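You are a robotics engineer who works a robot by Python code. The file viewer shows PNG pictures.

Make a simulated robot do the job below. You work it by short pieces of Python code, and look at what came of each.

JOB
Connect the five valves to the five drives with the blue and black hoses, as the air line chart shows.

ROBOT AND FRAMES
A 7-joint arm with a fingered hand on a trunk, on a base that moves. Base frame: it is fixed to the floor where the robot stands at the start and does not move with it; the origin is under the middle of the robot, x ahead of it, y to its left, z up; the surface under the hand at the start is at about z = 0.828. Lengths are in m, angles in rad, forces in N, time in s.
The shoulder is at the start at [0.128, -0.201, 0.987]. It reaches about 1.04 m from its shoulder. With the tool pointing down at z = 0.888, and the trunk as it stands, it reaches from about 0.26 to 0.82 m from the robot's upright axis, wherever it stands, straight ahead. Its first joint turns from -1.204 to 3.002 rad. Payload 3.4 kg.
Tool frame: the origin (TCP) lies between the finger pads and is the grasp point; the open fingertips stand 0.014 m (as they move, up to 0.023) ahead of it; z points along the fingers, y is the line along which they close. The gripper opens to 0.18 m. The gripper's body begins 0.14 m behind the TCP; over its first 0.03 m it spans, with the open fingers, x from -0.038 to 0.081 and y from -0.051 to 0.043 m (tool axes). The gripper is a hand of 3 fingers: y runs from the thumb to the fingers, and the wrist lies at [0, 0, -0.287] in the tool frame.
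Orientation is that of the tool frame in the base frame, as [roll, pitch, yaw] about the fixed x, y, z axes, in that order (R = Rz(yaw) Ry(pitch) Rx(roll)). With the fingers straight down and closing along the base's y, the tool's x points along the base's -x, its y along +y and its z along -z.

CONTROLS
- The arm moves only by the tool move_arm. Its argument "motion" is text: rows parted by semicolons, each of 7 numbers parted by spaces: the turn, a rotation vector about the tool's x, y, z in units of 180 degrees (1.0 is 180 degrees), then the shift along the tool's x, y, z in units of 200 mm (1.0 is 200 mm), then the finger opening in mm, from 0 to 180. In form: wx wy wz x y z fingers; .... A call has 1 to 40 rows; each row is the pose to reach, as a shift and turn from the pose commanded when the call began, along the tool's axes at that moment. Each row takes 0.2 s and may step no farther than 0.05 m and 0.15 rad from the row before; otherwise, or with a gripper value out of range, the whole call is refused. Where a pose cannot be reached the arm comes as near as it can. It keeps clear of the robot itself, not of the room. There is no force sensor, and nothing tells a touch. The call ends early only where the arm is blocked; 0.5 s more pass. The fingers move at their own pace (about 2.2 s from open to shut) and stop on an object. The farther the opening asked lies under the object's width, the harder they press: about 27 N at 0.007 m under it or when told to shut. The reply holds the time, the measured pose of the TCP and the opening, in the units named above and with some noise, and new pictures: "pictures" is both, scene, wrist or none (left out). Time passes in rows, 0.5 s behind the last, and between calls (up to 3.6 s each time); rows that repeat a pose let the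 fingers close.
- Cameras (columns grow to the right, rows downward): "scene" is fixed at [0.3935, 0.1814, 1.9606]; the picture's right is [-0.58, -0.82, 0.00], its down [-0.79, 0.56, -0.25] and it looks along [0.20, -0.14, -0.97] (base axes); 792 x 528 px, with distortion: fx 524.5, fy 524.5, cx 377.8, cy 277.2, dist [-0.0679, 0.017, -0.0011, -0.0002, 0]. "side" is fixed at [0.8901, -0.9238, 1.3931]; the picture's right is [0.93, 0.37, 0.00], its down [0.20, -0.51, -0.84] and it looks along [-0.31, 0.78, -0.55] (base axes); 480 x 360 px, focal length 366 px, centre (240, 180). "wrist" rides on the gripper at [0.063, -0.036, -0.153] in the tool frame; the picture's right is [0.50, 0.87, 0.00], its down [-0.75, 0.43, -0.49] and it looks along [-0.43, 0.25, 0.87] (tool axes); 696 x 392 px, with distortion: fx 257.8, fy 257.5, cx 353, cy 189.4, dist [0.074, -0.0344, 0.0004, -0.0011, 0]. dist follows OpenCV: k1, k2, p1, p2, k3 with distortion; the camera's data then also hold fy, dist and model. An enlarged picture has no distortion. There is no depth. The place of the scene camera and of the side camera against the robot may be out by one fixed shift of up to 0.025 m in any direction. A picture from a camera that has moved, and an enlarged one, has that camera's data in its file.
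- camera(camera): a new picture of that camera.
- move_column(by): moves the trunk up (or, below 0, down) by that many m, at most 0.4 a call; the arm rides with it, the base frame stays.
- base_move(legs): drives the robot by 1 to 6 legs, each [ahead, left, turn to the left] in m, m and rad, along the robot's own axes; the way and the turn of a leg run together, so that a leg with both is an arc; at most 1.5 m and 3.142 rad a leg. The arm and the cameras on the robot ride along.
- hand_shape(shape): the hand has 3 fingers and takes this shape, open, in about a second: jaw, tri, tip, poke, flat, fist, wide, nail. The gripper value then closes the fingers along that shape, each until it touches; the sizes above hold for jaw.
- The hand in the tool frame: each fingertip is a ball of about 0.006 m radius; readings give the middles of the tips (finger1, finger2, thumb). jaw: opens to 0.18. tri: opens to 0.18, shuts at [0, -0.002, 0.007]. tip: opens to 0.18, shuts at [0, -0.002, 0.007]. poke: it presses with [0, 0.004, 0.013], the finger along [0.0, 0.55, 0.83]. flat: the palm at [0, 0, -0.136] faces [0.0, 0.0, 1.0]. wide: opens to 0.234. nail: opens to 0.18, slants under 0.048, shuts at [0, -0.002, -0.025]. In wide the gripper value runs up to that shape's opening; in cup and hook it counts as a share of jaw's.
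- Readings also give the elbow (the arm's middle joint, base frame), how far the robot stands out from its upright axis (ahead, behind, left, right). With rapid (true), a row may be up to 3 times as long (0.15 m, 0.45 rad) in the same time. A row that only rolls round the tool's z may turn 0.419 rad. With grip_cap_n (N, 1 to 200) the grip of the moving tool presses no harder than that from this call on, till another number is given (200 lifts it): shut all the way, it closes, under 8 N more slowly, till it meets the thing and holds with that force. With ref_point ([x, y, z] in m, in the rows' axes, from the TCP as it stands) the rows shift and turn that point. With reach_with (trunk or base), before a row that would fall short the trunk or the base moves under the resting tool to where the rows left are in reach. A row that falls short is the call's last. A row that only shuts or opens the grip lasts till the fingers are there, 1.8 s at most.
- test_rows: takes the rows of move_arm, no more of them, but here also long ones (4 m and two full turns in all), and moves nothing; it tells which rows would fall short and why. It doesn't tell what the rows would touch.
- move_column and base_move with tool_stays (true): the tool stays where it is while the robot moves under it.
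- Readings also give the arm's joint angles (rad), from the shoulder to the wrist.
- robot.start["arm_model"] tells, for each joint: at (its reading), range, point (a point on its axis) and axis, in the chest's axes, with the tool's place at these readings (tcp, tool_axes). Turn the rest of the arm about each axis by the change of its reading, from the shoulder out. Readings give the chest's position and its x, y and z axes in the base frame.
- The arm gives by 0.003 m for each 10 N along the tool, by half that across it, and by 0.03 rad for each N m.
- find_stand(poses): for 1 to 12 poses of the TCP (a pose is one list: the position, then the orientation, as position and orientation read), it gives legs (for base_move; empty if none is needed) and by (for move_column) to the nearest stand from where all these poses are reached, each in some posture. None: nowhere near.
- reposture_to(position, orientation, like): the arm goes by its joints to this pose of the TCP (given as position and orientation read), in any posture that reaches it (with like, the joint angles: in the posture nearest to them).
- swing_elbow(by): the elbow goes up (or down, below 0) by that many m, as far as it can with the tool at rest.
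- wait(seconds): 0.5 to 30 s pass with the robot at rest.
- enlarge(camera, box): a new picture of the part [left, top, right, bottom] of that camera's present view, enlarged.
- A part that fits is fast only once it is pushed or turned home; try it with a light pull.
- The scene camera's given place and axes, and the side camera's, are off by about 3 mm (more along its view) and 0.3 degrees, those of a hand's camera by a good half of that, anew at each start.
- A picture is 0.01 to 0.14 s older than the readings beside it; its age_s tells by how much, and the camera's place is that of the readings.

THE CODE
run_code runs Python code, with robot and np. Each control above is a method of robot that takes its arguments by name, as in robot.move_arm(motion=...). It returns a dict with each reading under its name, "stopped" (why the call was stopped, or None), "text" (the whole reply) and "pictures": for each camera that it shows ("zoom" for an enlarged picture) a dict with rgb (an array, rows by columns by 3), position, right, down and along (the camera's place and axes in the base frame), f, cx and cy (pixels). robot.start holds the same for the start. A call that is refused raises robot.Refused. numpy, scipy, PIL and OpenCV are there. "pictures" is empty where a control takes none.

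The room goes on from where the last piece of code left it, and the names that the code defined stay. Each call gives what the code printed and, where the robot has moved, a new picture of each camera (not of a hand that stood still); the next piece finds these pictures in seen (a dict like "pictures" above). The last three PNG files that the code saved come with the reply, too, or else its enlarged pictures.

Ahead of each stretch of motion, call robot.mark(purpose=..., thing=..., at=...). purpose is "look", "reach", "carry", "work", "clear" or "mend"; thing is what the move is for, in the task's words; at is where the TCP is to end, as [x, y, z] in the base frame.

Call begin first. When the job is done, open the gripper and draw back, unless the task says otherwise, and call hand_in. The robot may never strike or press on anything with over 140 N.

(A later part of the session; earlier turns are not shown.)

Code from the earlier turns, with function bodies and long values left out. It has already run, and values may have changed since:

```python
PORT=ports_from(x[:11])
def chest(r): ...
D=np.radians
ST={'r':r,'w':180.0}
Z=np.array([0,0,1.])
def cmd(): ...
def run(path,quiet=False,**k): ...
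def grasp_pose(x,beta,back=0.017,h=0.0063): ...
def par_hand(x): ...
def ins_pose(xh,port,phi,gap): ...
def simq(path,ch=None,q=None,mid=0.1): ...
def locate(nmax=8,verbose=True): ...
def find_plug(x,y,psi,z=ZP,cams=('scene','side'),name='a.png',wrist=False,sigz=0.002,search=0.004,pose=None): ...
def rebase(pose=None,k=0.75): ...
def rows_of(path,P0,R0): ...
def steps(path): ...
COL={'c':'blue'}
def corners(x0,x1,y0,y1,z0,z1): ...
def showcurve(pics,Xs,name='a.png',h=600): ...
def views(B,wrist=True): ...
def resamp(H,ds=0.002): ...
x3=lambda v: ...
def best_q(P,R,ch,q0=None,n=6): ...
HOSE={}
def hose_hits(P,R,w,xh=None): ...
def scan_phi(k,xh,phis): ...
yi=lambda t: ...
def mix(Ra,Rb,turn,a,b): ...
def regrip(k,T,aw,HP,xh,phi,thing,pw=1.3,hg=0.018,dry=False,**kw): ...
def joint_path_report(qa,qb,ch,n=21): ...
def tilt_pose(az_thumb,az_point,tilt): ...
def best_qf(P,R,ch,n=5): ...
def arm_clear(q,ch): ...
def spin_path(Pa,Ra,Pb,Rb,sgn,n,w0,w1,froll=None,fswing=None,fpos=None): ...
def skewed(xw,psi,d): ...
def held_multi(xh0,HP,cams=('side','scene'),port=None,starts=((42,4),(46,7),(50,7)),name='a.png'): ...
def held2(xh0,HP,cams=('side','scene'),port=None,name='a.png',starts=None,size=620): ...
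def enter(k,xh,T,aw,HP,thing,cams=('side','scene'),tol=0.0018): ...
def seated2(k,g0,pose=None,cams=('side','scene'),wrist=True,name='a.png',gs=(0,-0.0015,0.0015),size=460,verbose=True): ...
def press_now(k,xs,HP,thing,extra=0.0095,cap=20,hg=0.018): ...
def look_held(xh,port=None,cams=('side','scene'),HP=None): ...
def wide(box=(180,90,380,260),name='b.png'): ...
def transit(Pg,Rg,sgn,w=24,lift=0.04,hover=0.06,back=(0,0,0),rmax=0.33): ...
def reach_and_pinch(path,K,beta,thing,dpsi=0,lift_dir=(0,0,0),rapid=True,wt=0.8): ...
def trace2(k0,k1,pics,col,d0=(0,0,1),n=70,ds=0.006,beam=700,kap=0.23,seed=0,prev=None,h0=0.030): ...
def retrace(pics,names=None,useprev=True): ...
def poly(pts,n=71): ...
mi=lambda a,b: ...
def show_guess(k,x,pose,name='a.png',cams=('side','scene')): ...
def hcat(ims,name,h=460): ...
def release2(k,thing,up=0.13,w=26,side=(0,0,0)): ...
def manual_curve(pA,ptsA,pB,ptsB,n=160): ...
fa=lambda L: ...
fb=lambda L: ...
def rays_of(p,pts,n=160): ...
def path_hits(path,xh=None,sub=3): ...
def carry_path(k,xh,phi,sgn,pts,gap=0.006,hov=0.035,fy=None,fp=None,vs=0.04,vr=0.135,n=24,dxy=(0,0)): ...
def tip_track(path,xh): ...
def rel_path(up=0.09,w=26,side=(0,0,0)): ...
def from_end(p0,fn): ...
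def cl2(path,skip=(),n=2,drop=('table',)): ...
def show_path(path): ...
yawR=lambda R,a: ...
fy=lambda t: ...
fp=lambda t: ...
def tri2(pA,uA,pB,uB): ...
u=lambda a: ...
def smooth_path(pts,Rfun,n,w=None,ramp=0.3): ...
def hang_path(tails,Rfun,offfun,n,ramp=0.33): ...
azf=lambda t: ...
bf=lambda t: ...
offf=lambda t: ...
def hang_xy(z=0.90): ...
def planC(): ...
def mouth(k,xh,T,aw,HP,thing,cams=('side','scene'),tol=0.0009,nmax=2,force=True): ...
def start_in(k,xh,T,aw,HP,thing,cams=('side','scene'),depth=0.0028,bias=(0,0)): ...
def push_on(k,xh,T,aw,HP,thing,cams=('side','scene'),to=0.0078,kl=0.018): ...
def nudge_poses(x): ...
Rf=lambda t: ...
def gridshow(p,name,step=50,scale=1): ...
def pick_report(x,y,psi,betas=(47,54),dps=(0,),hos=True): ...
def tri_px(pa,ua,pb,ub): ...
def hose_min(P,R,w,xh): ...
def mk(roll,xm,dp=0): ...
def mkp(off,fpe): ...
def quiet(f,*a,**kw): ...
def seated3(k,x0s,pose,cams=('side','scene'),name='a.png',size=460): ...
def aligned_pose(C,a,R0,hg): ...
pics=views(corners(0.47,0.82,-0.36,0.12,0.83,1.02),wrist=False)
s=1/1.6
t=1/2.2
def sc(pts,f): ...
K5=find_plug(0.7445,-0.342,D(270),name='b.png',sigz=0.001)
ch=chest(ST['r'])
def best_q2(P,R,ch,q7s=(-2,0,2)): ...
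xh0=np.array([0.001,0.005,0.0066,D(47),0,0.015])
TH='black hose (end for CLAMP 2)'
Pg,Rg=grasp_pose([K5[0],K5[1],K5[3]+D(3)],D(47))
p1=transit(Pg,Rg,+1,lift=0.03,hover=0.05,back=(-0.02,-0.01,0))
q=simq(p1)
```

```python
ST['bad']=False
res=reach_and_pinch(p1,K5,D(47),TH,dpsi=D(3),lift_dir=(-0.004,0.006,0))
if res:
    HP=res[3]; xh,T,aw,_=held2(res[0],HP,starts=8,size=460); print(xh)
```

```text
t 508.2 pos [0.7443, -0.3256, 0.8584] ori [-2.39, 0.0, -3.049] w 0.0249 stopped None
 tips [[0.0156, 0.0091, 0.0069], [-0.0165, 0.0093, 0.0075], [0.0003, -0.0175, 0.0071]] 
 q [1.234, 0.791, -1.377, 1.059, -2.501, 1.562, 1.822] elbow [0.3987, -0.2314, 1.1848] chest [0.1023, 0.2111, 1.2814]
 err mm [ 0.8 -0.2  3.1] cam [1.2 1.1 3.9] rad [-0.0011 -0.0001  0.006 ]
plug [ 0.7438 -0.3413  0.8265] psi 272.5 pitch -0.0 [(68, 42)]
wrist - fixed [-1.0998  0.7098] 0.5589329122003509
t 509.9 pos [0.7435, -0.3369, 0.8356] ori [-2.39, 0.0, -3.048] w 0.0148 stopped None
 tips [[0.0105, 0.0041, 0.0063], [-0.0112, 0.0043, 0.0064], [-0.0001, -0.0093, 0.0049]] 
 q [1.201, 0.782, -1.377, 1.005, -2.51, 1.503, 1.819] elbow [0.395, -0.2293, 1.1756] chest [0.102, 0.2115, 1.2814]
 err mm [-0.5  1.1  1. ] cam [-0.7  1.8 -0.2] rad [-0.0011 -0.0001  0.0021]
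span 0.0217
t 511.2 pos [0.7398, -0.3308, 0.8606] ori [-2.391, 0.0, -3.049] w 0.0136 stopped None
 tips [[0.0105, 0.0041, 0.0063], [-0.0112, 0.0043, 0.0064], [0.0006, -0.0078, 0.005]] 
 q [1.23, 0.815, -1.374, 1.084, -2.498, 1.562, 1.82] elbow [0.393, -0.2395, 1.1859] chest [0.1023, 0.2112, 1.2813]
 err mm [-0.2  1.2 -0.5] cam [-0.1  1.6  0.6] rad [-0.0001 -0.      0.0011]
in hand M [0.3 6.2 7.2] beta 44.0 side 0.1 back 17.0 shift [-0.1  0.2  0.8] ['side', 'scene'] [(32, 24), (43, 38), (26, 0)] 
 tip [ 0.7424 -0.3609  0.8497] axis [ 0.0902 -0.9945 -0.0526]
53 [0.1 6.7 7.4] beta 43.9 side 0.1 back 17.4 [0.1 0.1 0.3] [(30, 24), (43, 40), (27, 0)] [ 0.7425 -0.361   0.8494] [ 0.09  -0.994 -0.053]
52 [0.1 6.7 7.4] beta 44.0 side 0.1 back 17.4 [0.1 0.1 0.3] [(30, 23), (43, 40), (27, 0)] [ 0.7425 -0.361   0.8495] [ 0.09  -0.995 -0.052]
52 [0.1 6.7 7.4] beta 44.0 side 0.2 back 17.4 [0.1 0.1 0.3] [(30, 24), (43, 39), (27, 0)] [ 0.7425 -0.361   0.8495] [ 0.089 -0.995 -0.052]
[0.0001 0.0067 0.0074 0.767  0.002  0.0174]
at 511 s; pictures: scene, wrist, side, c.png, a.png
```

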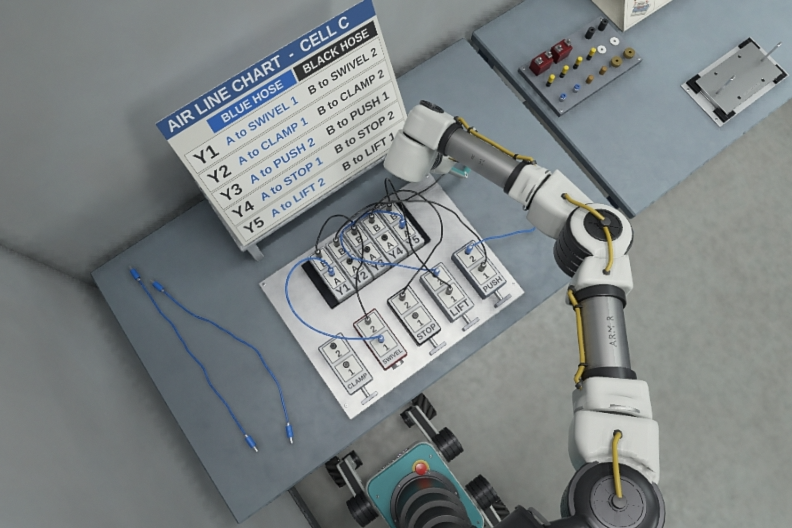

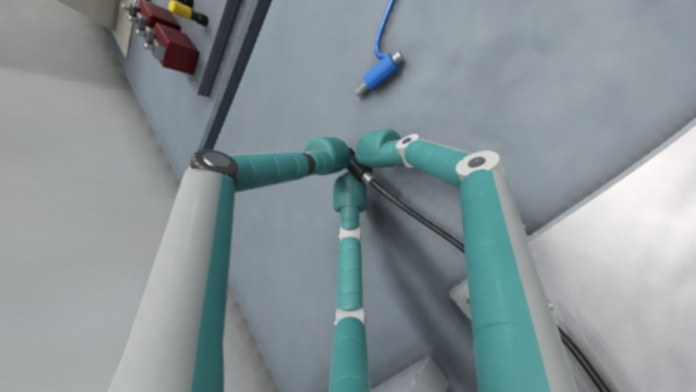

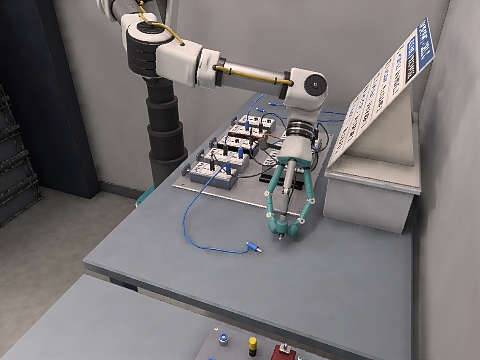

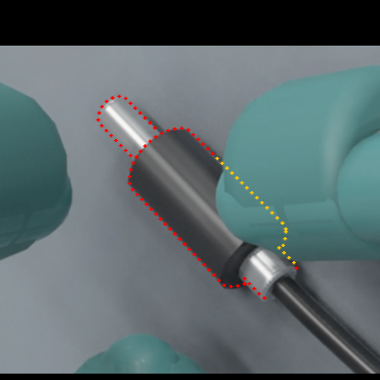

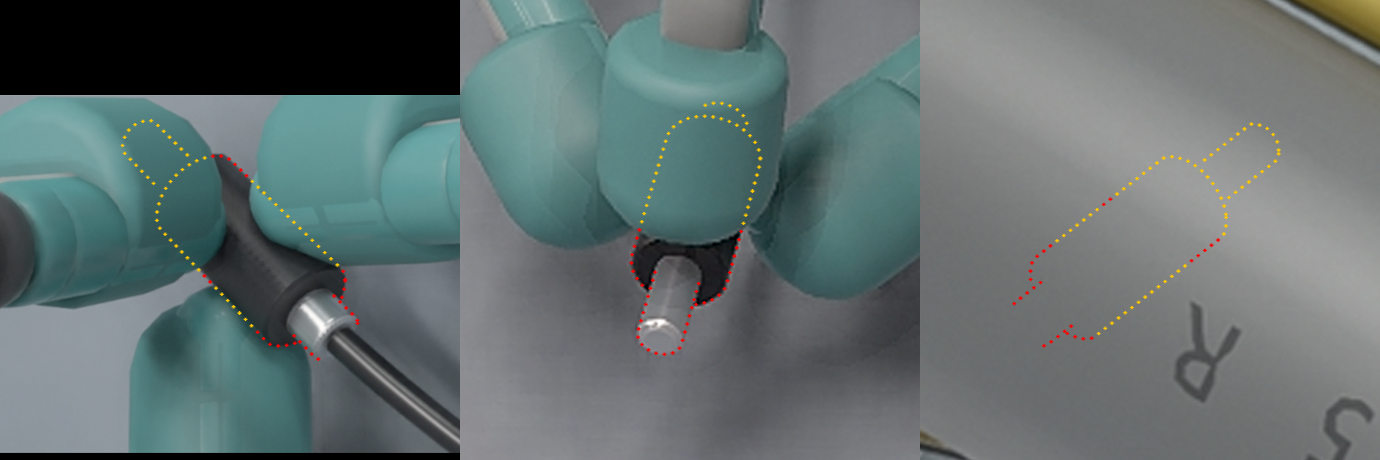

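```python
xh=np.array([0.0007,0.0056,0.0069,D(44.3),0.0,0.0163])
k='CLAMP2'; phi=D(100)
Pi,Ri=ins_pose(xh,PORT[k],phi,0.006); print(Pi)
path,Pi,Ri=quiet(carry_path,k,xh,phi,+1,[(0.73,-0.305,0.935),(0.72,-0.2,1.065),(0.70,-0.05,1.15),(0.645,0.11,1.16),(0.555,0.215,1.09),Pi+np.array([-0.012,0.035,0.085]),Pi+np.array([-0.004,0.012,0.035])],gap=0.006,hov=0.014,fy=lambda t:np.clip((t-0.06)/0.72,0,1),fp=lambda t:np.clip((t-0.12)/0.76,0,1),n=40,vs=0.042,vr=0.14)
print(len(path),steps(path).max(0),cl2(path,skip=(k,),n=4)); path_hits(path,xh); print(robot.test_rows(motion=rows_of(path,*cmd()))['text'][:200])
show_path(path[::2]); q=simq(path); print([arm_clear(q_[:7],ch) for q_ in q[::3]])
Ch,ah=par_hand(xh); print(np.round([np.linalg.norm(p[0]+p[1]@(Ch-ah*0.06)-(PORT['Y2B']+Z*0.06)) for p in path],2))
```

```text
[0.5425 0.1818 0.9067]
33 [0.0409 0.1399 0.0966] [('CLAMP', 27), ('stand', 28), ('chart', 31), ('CLAMP1', 40)]
hose hits: []
every row is in reach
fingertips at the last pose, as now bent (base frame): [[0.555, 0.178, 0.905], [0.534, 0.174, 0.905], [0.543, 0.185, 0.897]]
0 [ 0.737 -0.326  0.881] az 275 tilt 43 9.0
1 [ 0.729 -0.299  0.944] az 285 tilt 43 9.0
2 [ 0.726 -0.269  0.991] az 300 tilt 39 9.0
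3 [ 0.723 -0.235  1.031] az 314 tilt 32 9.0
4 [ 0.72  -0.197  1.067] az 329 tilt 26 9.0
5 [ 0.715 -0.155  1.1  ] az 344 tilt 19 9.0
6 [ 0.709 -0.11   1.129] az 358 tilt 13 9.0
7 [ 0.702 -0.062  1.147] az 13 tilt 6 9.0
8 [ 0.691 -0.012  1.154] az 27 tilt 0 9.0
9 [0.675 0.039 1.158] az 42 tilt 7 9.0
10 [0.655 0.088 1.16 ] az 56 tilt 13 9.0
11 [0.63  0.134 1.155] az 71 tilt 20 9.0
12 [0.597 0.178 1.136] az 85 tilt 26 9.0
13 [0.563 0.209 1.099] az 98 tilt 34 9.0
14 [0.536 0.216 1.027] az 100 tilt 43 9.0
15 [0.537 0.198 0.949] az 100 tilt 44 9.0
16 [0.543 0.182 0.907] az 100 tilt 44 9
[0.061, 0.154, 0.225, 0.26, 0.27, 0.261, 0.25, 0.266, 0.213, 0.132, 0.13]
[0.33 0.32 0.3  0.29 0.28 0.27 0.27 0.26 0.26 0.26 0.26 0.26 0.26 0.26 0.26 0.26 0.26 0.26 0.26 0.26 0.27 0.27 0.28 0.28 0.29 0.29 0.29 0.29 0.28 0.26 0.24 0.22 0.22]
at 511 s; pictures: scene, wrist, side
```

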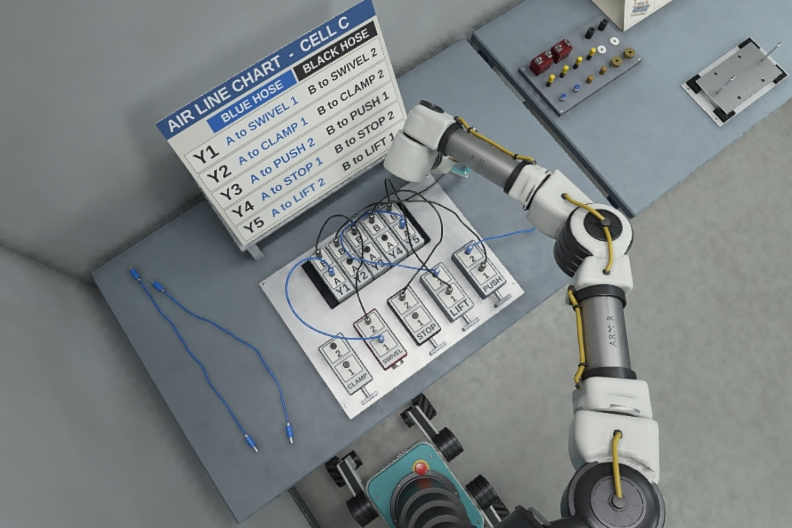

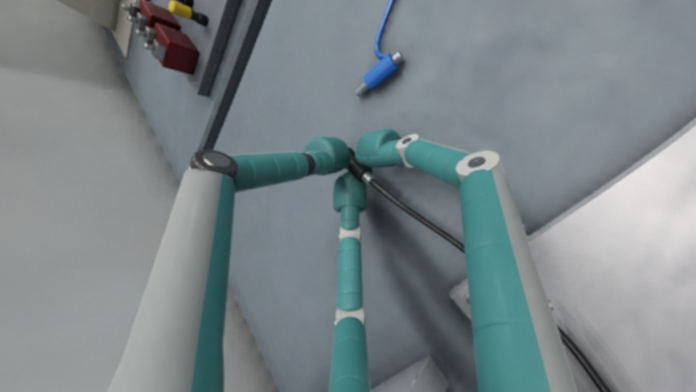

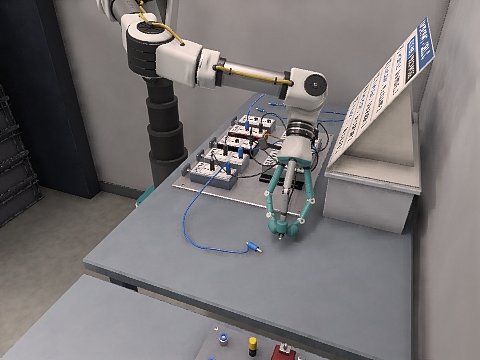

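```python
path,Pi,Ri=quiet(carry_path,k,xh,phi,+1,[(0.73,-0.305,0.935),(0.72,-0.2,1.06),(0.70,-0.05,1.135),(0.645,0.11,1.135),(0.56,0.21,1.065),Pi+np.array([-0.012,0.035,0.08]),Pi+np.array([-0.004,0.012,0.035])],gap=0.006,hov=0.014,fy=lambda t:np.clip((t-0.06)/0.72,0,1),fp=lambda t:np.clip((t-0.12)/0.76,0,1),n=40,vs=0.042,vr=0.14)
path_hits(path,xh); t_=robot.test_rows(motion=rows_of(path,*cmd()))['text']; print(t_[:60],len(path))
i0=len(path)-3; print(path[i0-1][0])
if t_.startswith('every row'):
    robot.mark(purpose='carry',thing=TH,at=list(map(float,Pi)))
    r=run(path[:i0]); rest=path[i0:]
    pics=views(corners(0.47,0.80,-0.05,0.24,0.86,1.08),wrist=False)
    gridshow(pics[0],'a.png',scale=1.4); gridshow(pics[1],'b.png',scale=2)
```

```text
hose hits: []
every row is in reach
fingertips at the last pose, as now be 33
[0.5337 0.2117 0.9832]
t 517.8 pos [0.5343, 0.2112, 0.9827] ori [2.373, -0.003, 0.171] w 0.0148 stopped None
 tips [[0.0105, 0.0041, 0.0063], [-0.0112, 0.0043, 0.0064], [0.0006, -0.0078, 0.005]] 
 q [1.909, -0.161, -2.159, 1.464, -1.361, 1.744, -0.284] elbow [0.48, 0.1095, 1.3822] chest [0.1024, 0.2164, 1.2807]
 err mm [ 0.6 -0.5 -0.5] cam [0.1 1.2 0.3] rad [ 0.0025 -0.0026 -0.0035]
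at 518 s; pictures: scene, wrist, side, a.png, b.png
```

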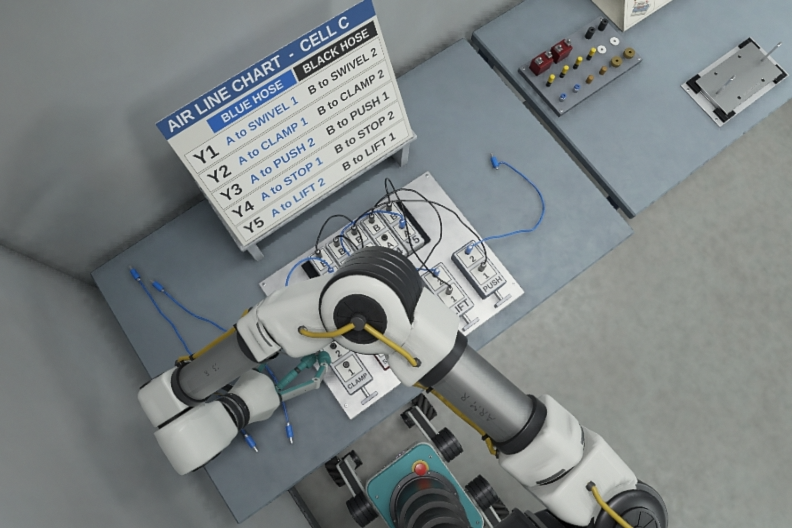

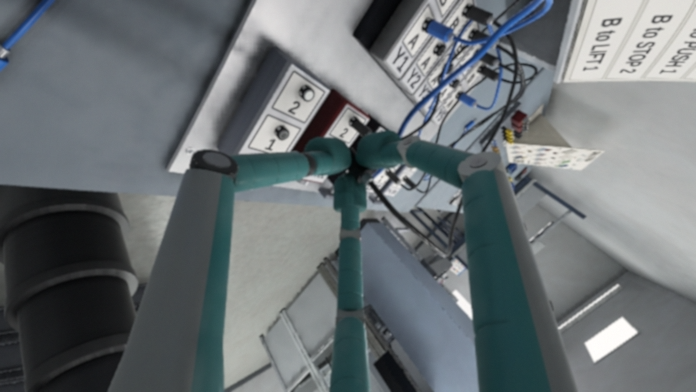

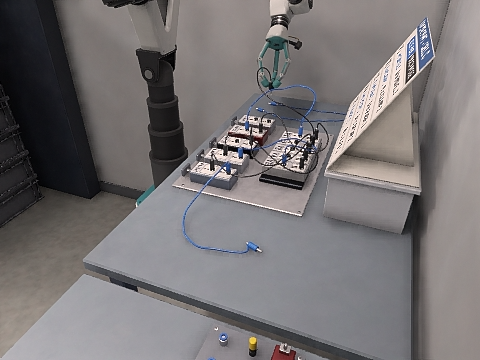

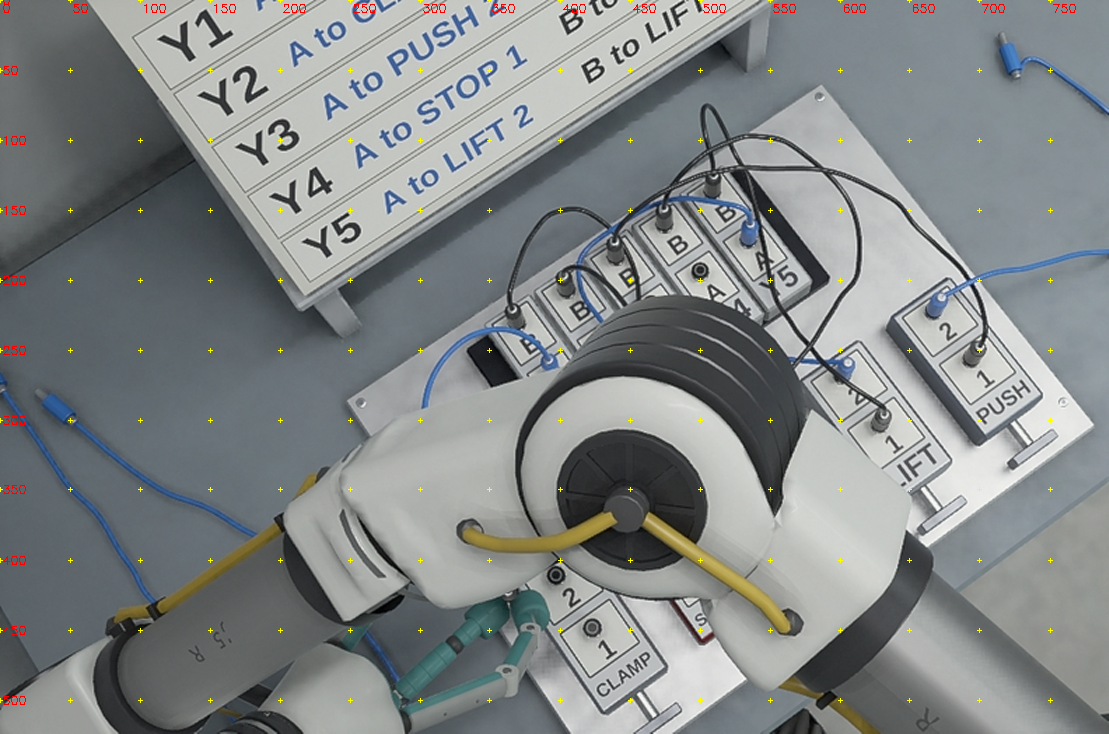

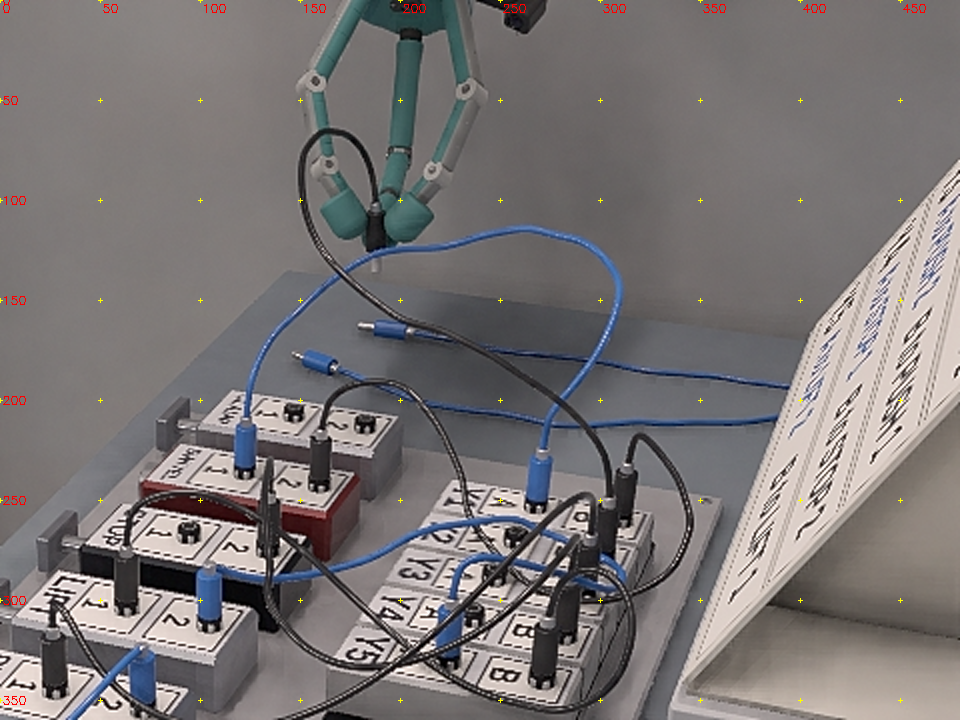

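```python
r=run(rest)
HP=locate()
xh,T,aw,_=look_held(xh,k,HP=HP)
print(np.round(1000*(T-np.array(PORT[k])),2),aw)
```

```text
t 519.0 pos [0.541, 0.1826, 0.9079] ori [2.37, 0.002, 0.17] w 0.0128 stopped None
 tips [[0.011, 0.005, 0.0061], [-0.0112, 0.0043, 0.0064], [-0.0005, -0.0079, 0.0059]] 
 q [1.787, -0.145, -2.253, 1.443, -1.45, 1.656, -0.264] elbow [0.4951, 0.1038, 1.3324] chest [0.1024, 0.216, 1.2807]
 err mm [-1.5  0.8  1.2] cam [-0.2  1.9  0.4] rad [ 0.0012  0.0022 -0.0045]
rings [('Y2A', [-1.0, 0.4])] 
 corr [0.7 0.1 0.2] [-0.0001 -0.0003  0.0006] res 0.1
in hand M [-0.   6.3  6.9] beta 40.7 side 2.5 back 17.0 shift [-0.2 -0.1  0. ] ['side'] [(33, 24), (76, 50)] 
 tip [0.5449 0.1726 0.8772] axis [ 0.0516 -0.0535 -0.9972]
65 [0.3 6.  6.9] beta 39.5 side 2.8 back 16.6 [-0.5 -0.   0.2] [(37, 24), (77, 52)] [0.5453 0.1723 0.8773] [ 0.06  -0.072 -0.996]
63 [0.4 6.  6.9] beta 40.3 side 2.6 back 16.8 [-0.6  0.   0.1] [(34, 21), (77, 53)] [0.5452 0.1726 0.8772] [ 0.054 -0.059 -0.997]
62 [0.3 6.  6.9] beta 39.1 side 2.7 back 16.7 [-0.5 -0.   0.2] [(36, 23), (77, 51)] [0.5453 0.172  0.8773] [ 0.06  -0.081 -0.995]
[ 0.55 -0.96  6.9 ] [ 0.0599 -0.0724 -0.9956]
at 519 s; pictures: scene, wrist, side, a.png
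```

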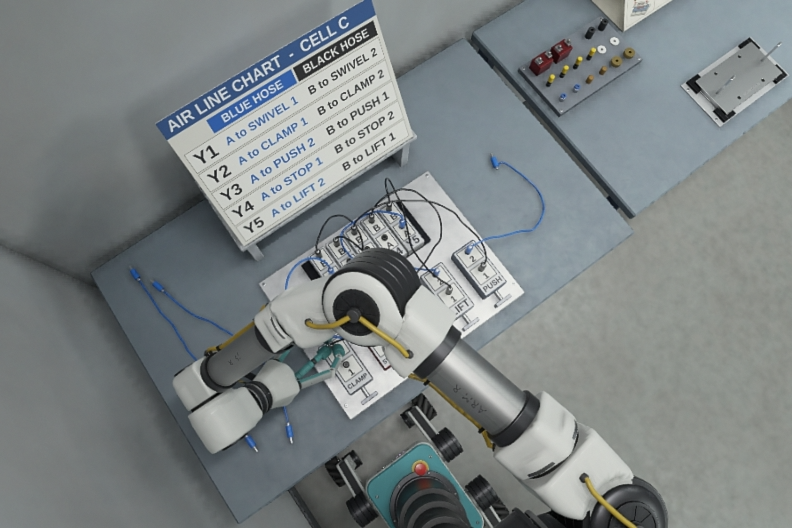

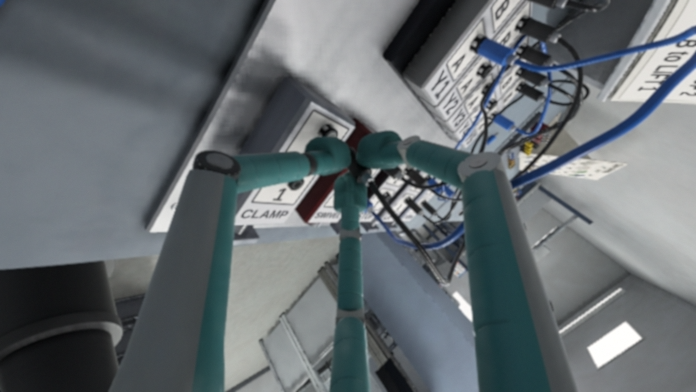

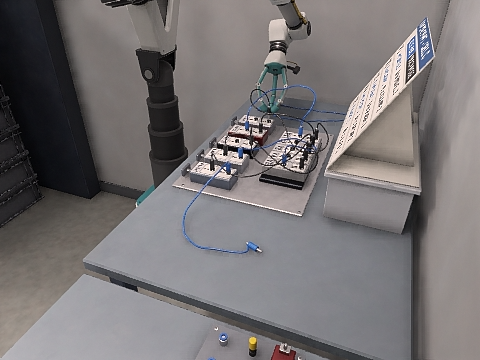

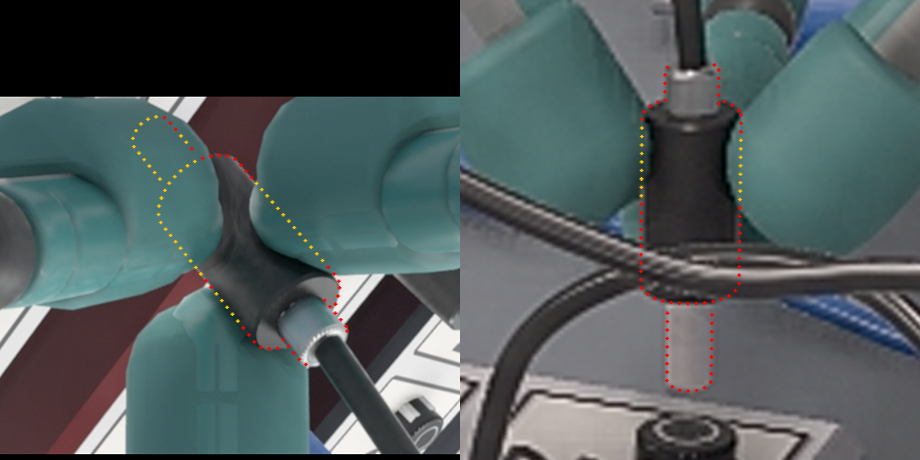

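```python
aw_=aw*np.array([0.9,0.8,1]); aw_/=np.linalg.norm(aw_)
xh,T,aw,HP=mouth(k,xh,T+np.array([0,0.0003,0]),aw_,HP,TH,nmax=1)
```

```text
t 520.5 pos [0.5441, 0.1822, 0.9026] ori [2.437, 0.042, 0.174] w 0.0131 stopped None
 tips [[0.0102, 0.004, 0.0057], [-0.011, 0.0034, 0.0056], [-0.0006, -0.0086, 0.0041]] 
 q [1.782, -0.094, -2.232, 1.449, -1.445, 1.621, -0.318] elbow [0.4974, 0.0794, 1.3349] chest [0.1019, 0.2167, 1.2802]
 err mm [0.5 1.5 0.8] cam [2.1 2.  1. ] rad [ 0.0022 -0.0007 -0.0021]
rings [('Y2A', [0.5, -0.4])] 
 corr [-0.3 -0.  -0.1] [ 0.0001  0.0002 -0.0003] res 0.0
67 [0.3 5.5 6.8] beta 40.3 side 2.7 back 16.9 [-0.4 -0.   0.1] [(37, 25), (72, 52)] [0.5461 0.174  0.8708] [ 0.005 -0.001 -1.   ]
67 [0.3 5.4 6.8] beta 40.0 side 2.4 back 16.8 [-0.4 -0.   0.1] [(37, 26), (73, 51)] [0.546  0.1739 0.8708] [ 0.002 -0.006 -1.   ]
66 [0.3 5.5 6.8] beta 40.2 side 2.6 back 16.9 [-0.4 -0.   0.1] [(37, 26), (73, 50)] [0.5461 0.174  0.8708] [ 0.003 -0.002 -1.   ]
at mouth [1.38 0.79 0.41] [ 0.005 -0.001 -1.   ]
at 520 s; pictures: scene, wrist, side, a.png
```

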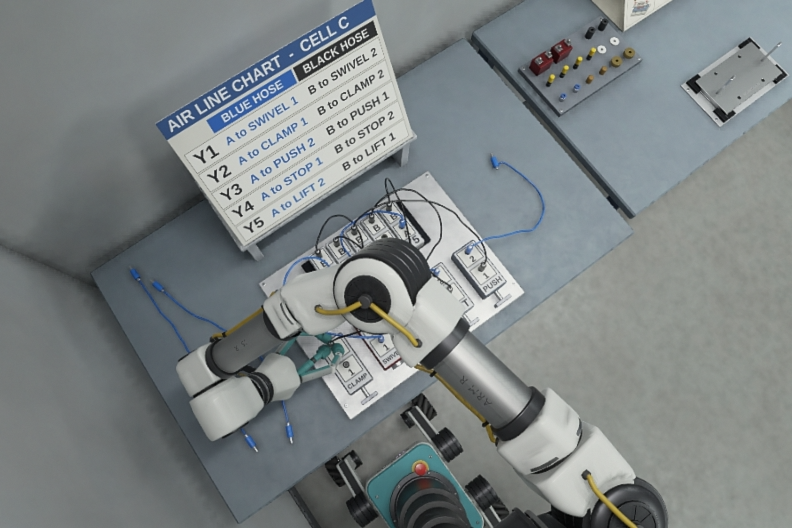

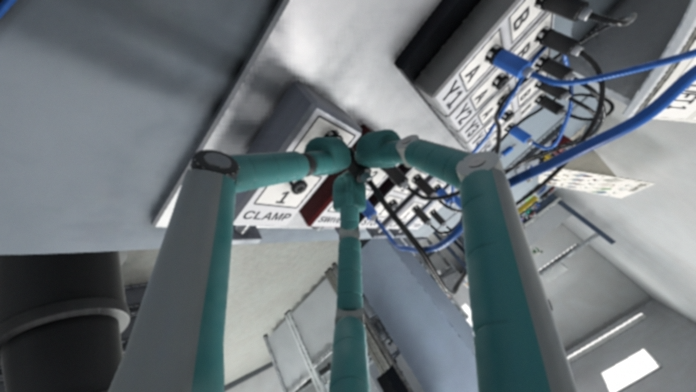

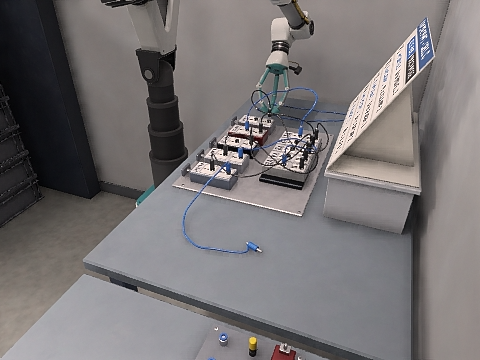

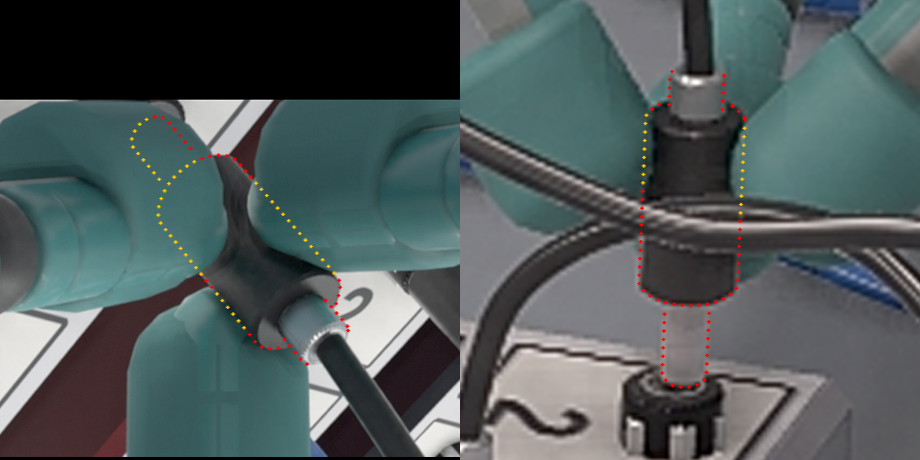

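```python
Pc,Rc=cmd(); e=T-np.array(PORT[k])
P1=Pc-np.r_[e[:2],0]+Z*0.0003; P2=Pc-np.r_[e[:2],e[2]+0.003]
robot.mark(purpose='work',thing=TH,at=list(map(float,P2)))
run([(P1,Rc,ST['w']),(P1-Z*0.0006,Rc,ST['w']),(P2,Rc,ST['w'])])
HP=locate(); xh,T,aw,_=held2(xh,HP,starts=8,size=460,port=k)
print('started',np.round(1000*(T-np.array(PORT[k])),2),np.round(aw,3))
```

```text
t 522.1 pos [0.5431, 0.1811, 0.8984] ori [2.437, 0.042, 0.174] w 0.0132 stopped None
 tips [[0.0102, 0.004, 0.0057], [-0.0112, 0.0048, 0.0057], [-0.0006, -0.0086, 0.0041]] 
 q [1.775, -0.094, -2.238, 1.449, -1.449, 1.616, -0.314] elbow [0.4953, 0.0848, 1.3327] chest [0.1017, 0.2168, 1.2802]
 err mm [ 0.9  1.2 -0. ] cam [ 1.7  1.5 -0.6] rad [ 0.0022 -0.0007 -0.0021]
rings [('CLAMP1', [0.4, 0.4]), ('Y2A', [-1.1, 2.2])] 
 corr [0.2 0.6 0.9] [-0.0008 -0.0009  0.0004] res 0.2
62 [0.1 6.  6.9] beta 41.2 side 1.9 back 16.5 [ 0.  -0.1  0.3] [(35, 26), (61, 44)] [0.5449 0.1734 0.8678] [-0.01   0.012 -1.   ]
60 [0.1 6.1 6.9] beta 41.1 side 1.9 back 16.6 [-0.  -0.1  0.3] [(35, 26), (61, 42)] [0.5449 0.1733 0.8678] [-0.01  0.01 -1.  ]
60 [0.1 6.  6.9] beta 41.1 side 1.9 back 16.5 [ 0.  -0.1  0.3] [(35, 25), (61, 43)] [0.5449 0.1733 0.8678] [-0.009  0.01  -1.   ]
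started [ 0.2   0.15 -2.61] [-0.01   0.012 -1.   ]
at 522 s; pictures: scene, wrist, side, a.png
```

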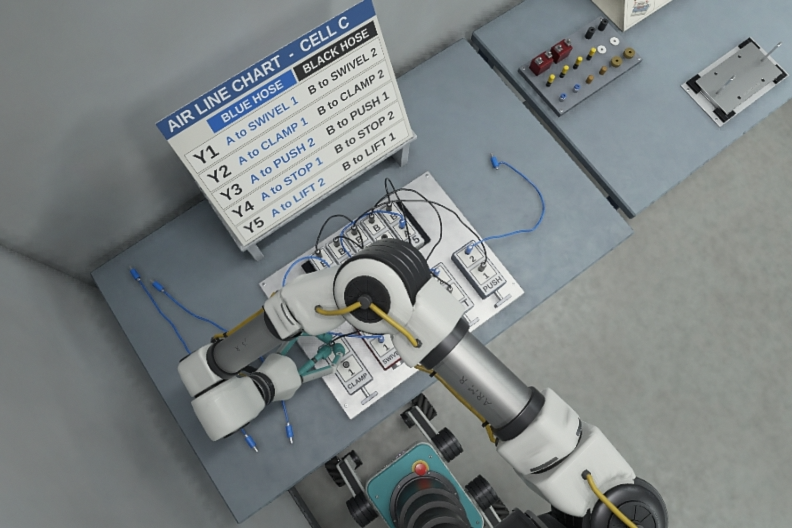

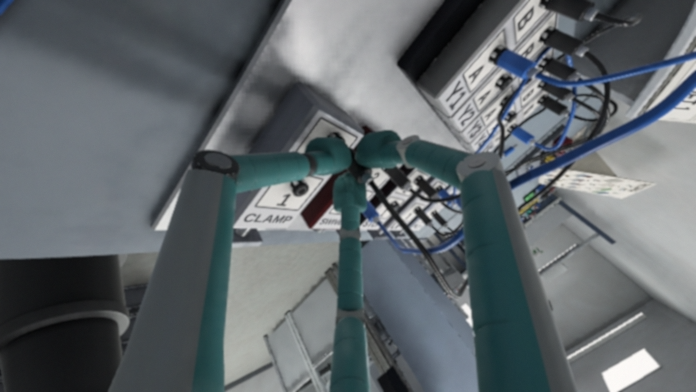

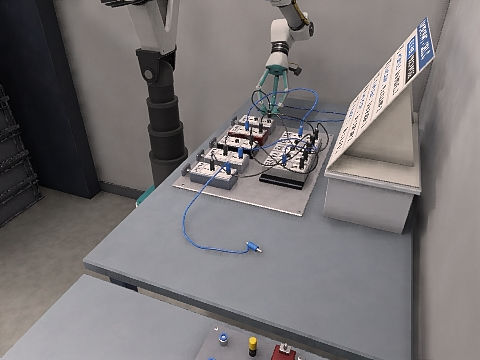

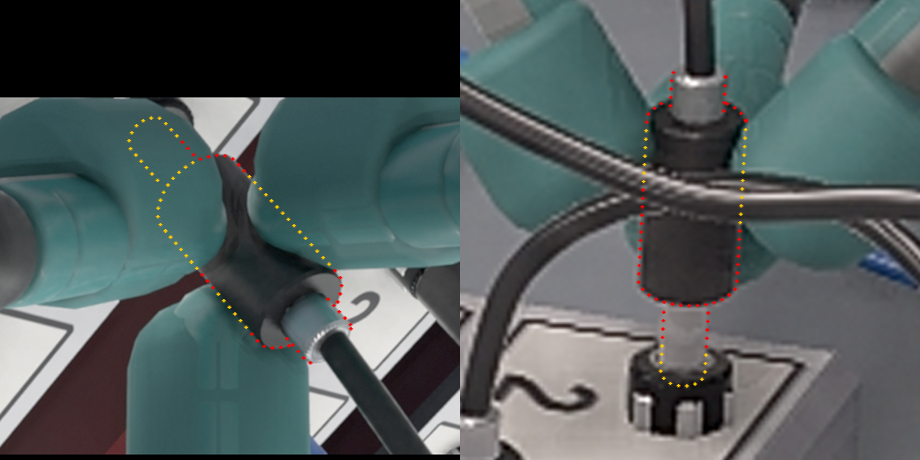

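```python
xh,T,aw,HP=push_on(k,xh,T,aw,HP,TH,to=0.0085)
```

```text
t 523.1 pos [0.5431, 0.1839, 0.8933] ori [2.435, 0.043, 0.172] w 0.0131 stopped None
 tips [[0.0101, 0.0053, 0.0065], [-0.0112, 0.0064, 0.0071], [-0.0001, -0.0072, 0.0054]] 
 q [1.766, -0.101, -2.241, 1.438, -1.452, 1.614, -0.314] elbow [0.4953, 0.0857, 1.329] chest [0.1015, 0.2169, 1.2802]
 err mm [1.1 3.7 0.8] cam [2.5 2.9 1.3] rad [ 0.     -0.0001 -0.004 ]
rings [('CLAMP1', [0.4, 0.8]), ('Y2A', [-0.8, 1.9])] 
 corr [0.2 0.  0.7] [-0.0003 -0.0002  0.0004] res 0.1
65 [-0.1  7.3  7.2] beta 41.6 side 1.9 back 16.4 [-0.  -0.1  0.2] [(32, 27), (54, 43)] [0.5449 0.174  0.864 ] [-0.012  0.017 -1.   ]
65 [-0.   7.2  7.1] beta 41.4 side 1.9 back 16.3 [-0.1 -0.1  0.3] [(32, 27), (54, 43)] [0.545  0.1739 0.864 ] [-0.012  0.015 -1.   ]
64 [-0.1  7.3  7.2] beta 42.0 side 2.2 back 16.3 [-0.  -0.1  0.3] [(32, 26), (53, 43)] [0.545  0.1742 0.864 ] [-0.009  0.025 -1.   ]
after push [ 0.22  0.74 -6.4 ] [-0.012  0.017 -1.   ]
at 523 s; pictures: scene, wrist, side, b.png
```

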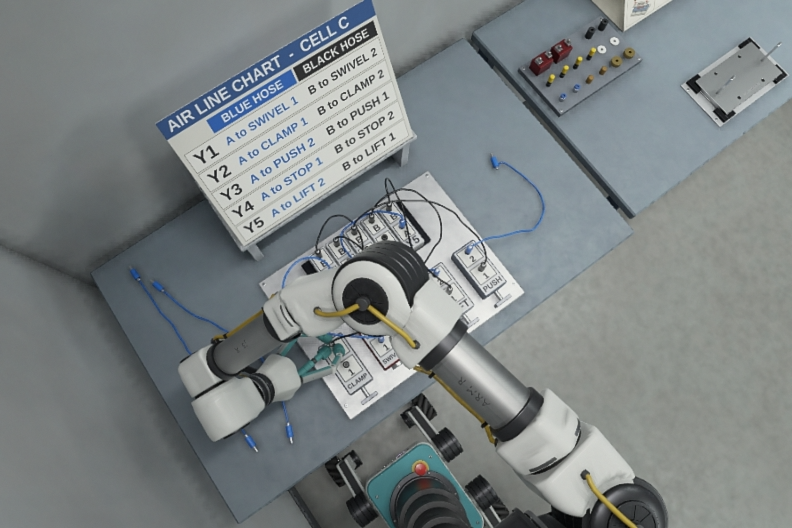

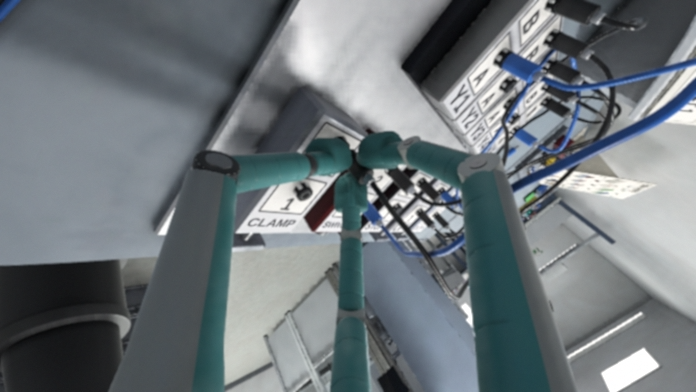

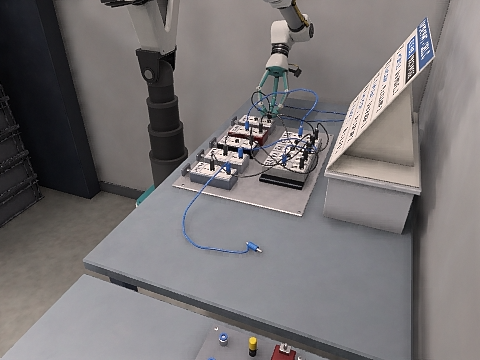

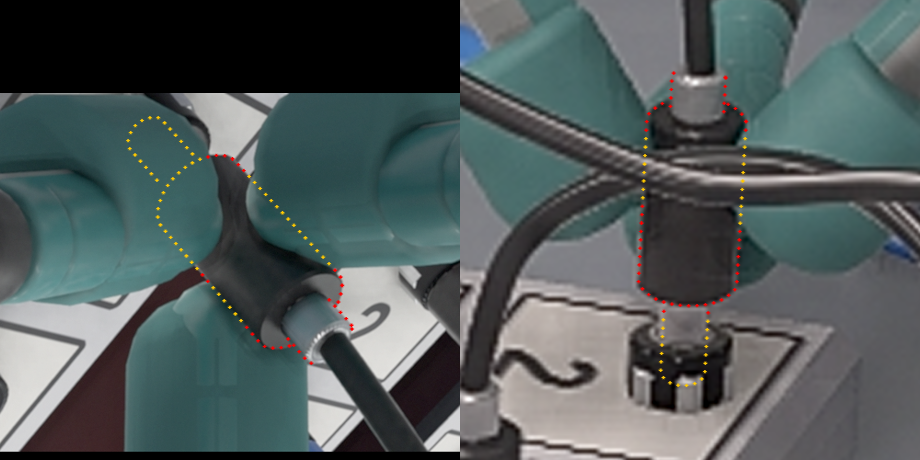

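```python
HP2,xs=regrip(k,T,aw,HP,xh,D(92),TH,hg=0.018)
print(xs)
```

```text
w 23 plug clear [2.  2.2 2.6 3.1 3.8 4.5 5.1]
clear mm: [('CLAMP', np.float64(9.7), 0), ('CLAMP1', np.float64(30.4), 0), ('board', np.float64(43.7), 0), ('table', np.float64(51.7), 0), ('SWIVEL', np.float64(52.2), 6)]
7 rows: every row is in reach

[{}, {'p': (-4, 'f1p')}, {}, {}]
t 525.1 pos [0.5449, 0.1721, 0.8997] ori [3.141, -0.001, 0.029] w 0.0224 stopped None
 tips [[0.0157, 0.0094, 0.0071], [-0.0157, 0.009, 0.0074], [0.0003, -0.0182, 0.0078]] 
 q [1.794, 0.503, -2.08, 1.799, -1.484, 1.136, -0.358] elbow [0.4669, -0.1398, 1.3384] chest [0.1021, 0.2136, 1.2822]
 err mm [ 0.2 -1.1 -2.1] cam [ 0.3 -0.1 -1. ] rad [-0.0006 -0.001  -0.0059]
rings [('CLAMP1', [0.5, -0.1]), ('Y2A', [-0.7, 1.1]), ('Y3A', [-0.8, 1.6])] 
 corr [0.1 0.3 1.2] [-0.0013 -0.0008  0.0002] res 0.3
off target [ 0.334  -0.1763 -0.4079]
CLAMP2 gap mm 6.1 tilt [-0.017 -0.021] off [0.3 0.5] ['side'] [(63, 43), (55, 50)] others [(86, np.float64(6.1)), (84, np.float64(6.2)), (84, np.float64(6.2)), (84, np.float64(6.1))]
[ 0.0061 -0.0167 -0.0205  0.0003  0.0005]
at 525 s; pictures: scene, wrist, side, a.png
```

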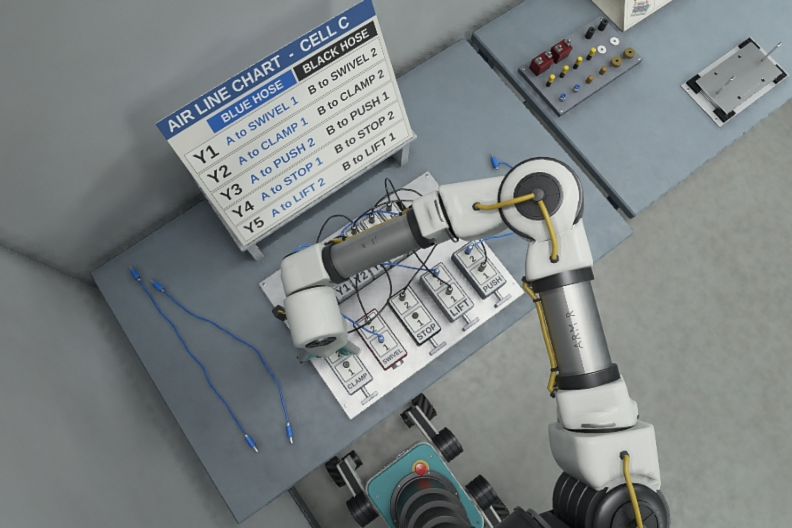

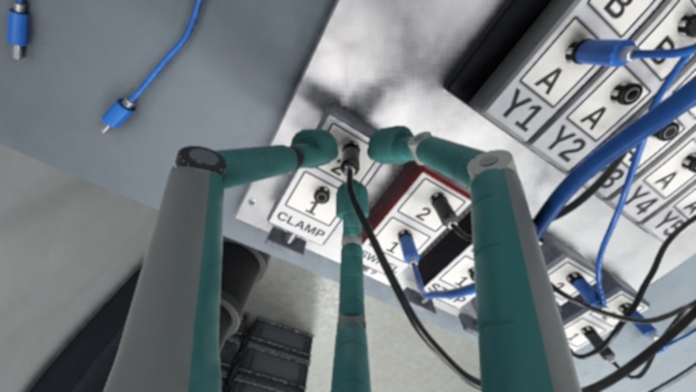

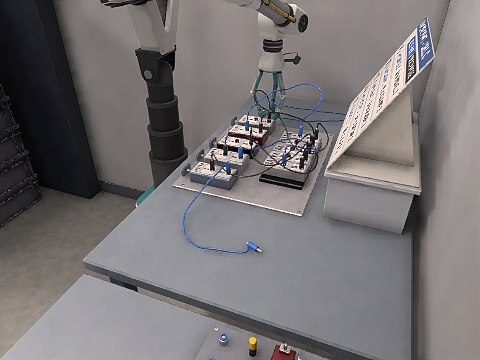

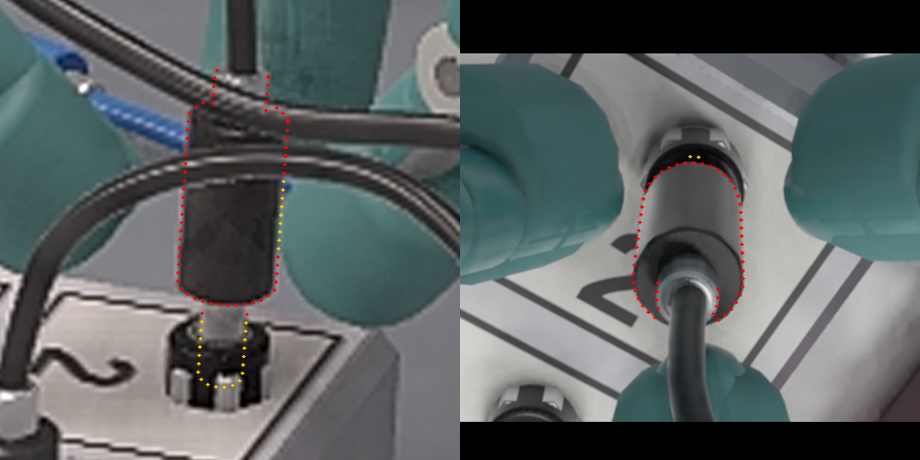

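```python
HP=press_now(k,xs,HP2,TH,hg=0.018)
x_,_=seated2(k,0.001,pose=HP,gs=(0,0.002))
```

```text
t 527.8 pos [0.5435, 0.1739, 0.8926] ori [3.141, -0.003, 0.029] w 0.0112 stopped None
 tips [[0.0077, 0.0047, 0.0061], [-0.0071, 0.007, 0.0058], [-0.0001, -0.0087, 0.0048]] 
 q [1.777, 0.496, -2.086, 1.789, -1.499, 1.126, -0.354] elbow [0.4693, -0.1364, 1.3299] chest [0.1003, 0.2134, 1.2822]
 err mm [-1.2 -0.3  6.8] cam [-0.1  1.1  5. ] rad [-0.0005 -0.003  -0.0002]
rings [('CLAMP1', [-0.3, 0.7])] 
 corr [ 0.3 -0.6 -0. ] [-0.0001 -0.      0.0002] res 0.1
arm gave mm [-0.1683 -0.2848  5.7841] went down 9.828080184607458
CLAMP2 gap mm 0.4 tilt [-0.013 -0.007] off [0.3 0. ] ['side'] [(24, 16), (24, 22)] others [(35, np.float64(0.4)), (31, np.float64(0.3)), (26, np.float64(1.5)), (23, np.float64(0.7))]
at 528 s; pictures: scene, wrist, side, a.png
```

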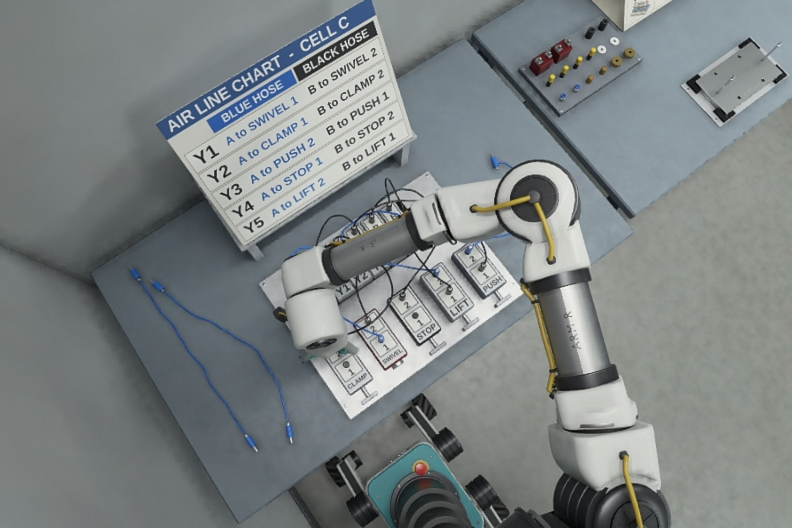

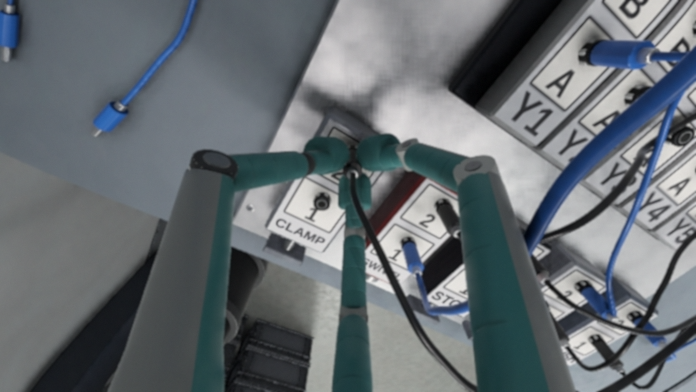

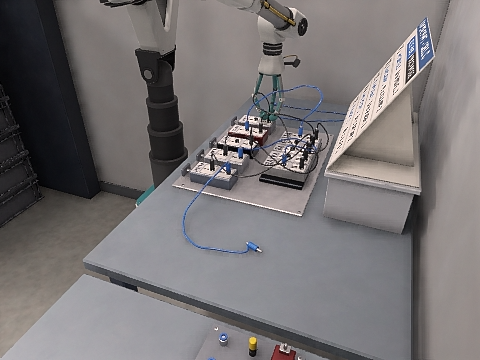

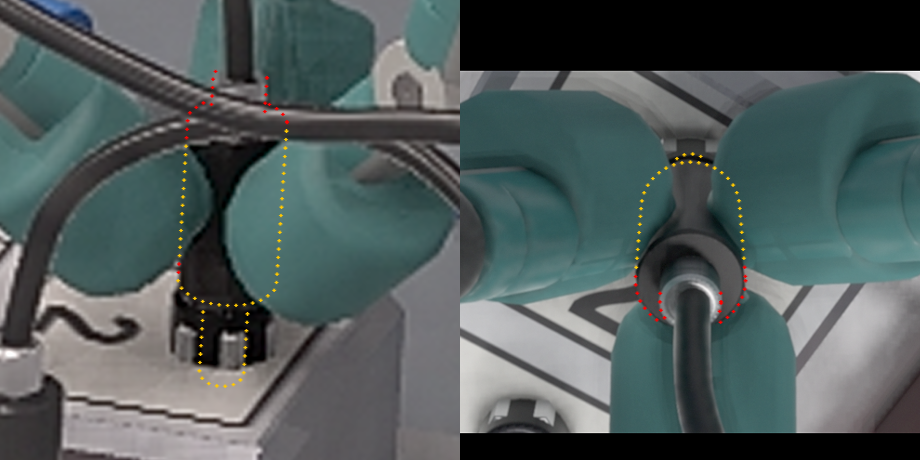

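```python
p0=rel_path(0.15,30,(0.0,0.05,0))
robot.mark(purpose='clear',thing=TH,at=list(map(float,p0[-1][0])))
r=run(p0,grip_cap_n=5)
x_,_=seated2('CLAMP2',0.0,pose=locate(),name='c.png',gs=(0,0.001))
pics=views(corners(0.47,0.80,-0.08,0.24,0.86,1.04),wrist=True)
gridshow(pics[1],'b.png',scale=2.2); gridshow(pics[2],'a.png',scale=1.8)
```

```text
t 529.5 pos [0.5435, 0.2227, 1.0409] ori [3.139, -0.001, 0.029] w 0.0306 stopped None
 tips [[0.019, 0.0113, 0.0069], [-0.019, 0.0109, 0.007], [0.0, -0.0212, 0.0073]] 
 q [1.974, 0.429, -1.925, 1.765, -1.262, 1.333, -0.356] elbow [0.4631, -0.1136, 1.404] chest [0.1006, 0.214, 1.2785]
 err mm [-1.2 -1.5 -0.7] cam [-0.5 -0.5 -1. ] rad [-0.0026 -0.0011 -0.0002]
rings [('CLAMP1', [-0.7, -0.6]), ('Y2A', [-1.2, -0.5]), ('Y3A', [-1.3, -0.3]), ('Y4A', [-1.4, -0.2])] 
 corr [0.6 0.8 0.5] [-0.0002 -0.001   0.0014] res 0.2
CLAMP2 gap mm 1.1 tilt [ 0.005 -0.009] off [-0.  0.] ['side', 'scene'] [(61, 31), (49, 38), (0, 0)] others [(57, np.float64(1.1)), (51, np.float64(0.5)), (50, np.float64(0.7)), (48, np.float64(-0.1))]
at 530 s; pictures: scene, wrist, side, c.png, b.png, a.png
```

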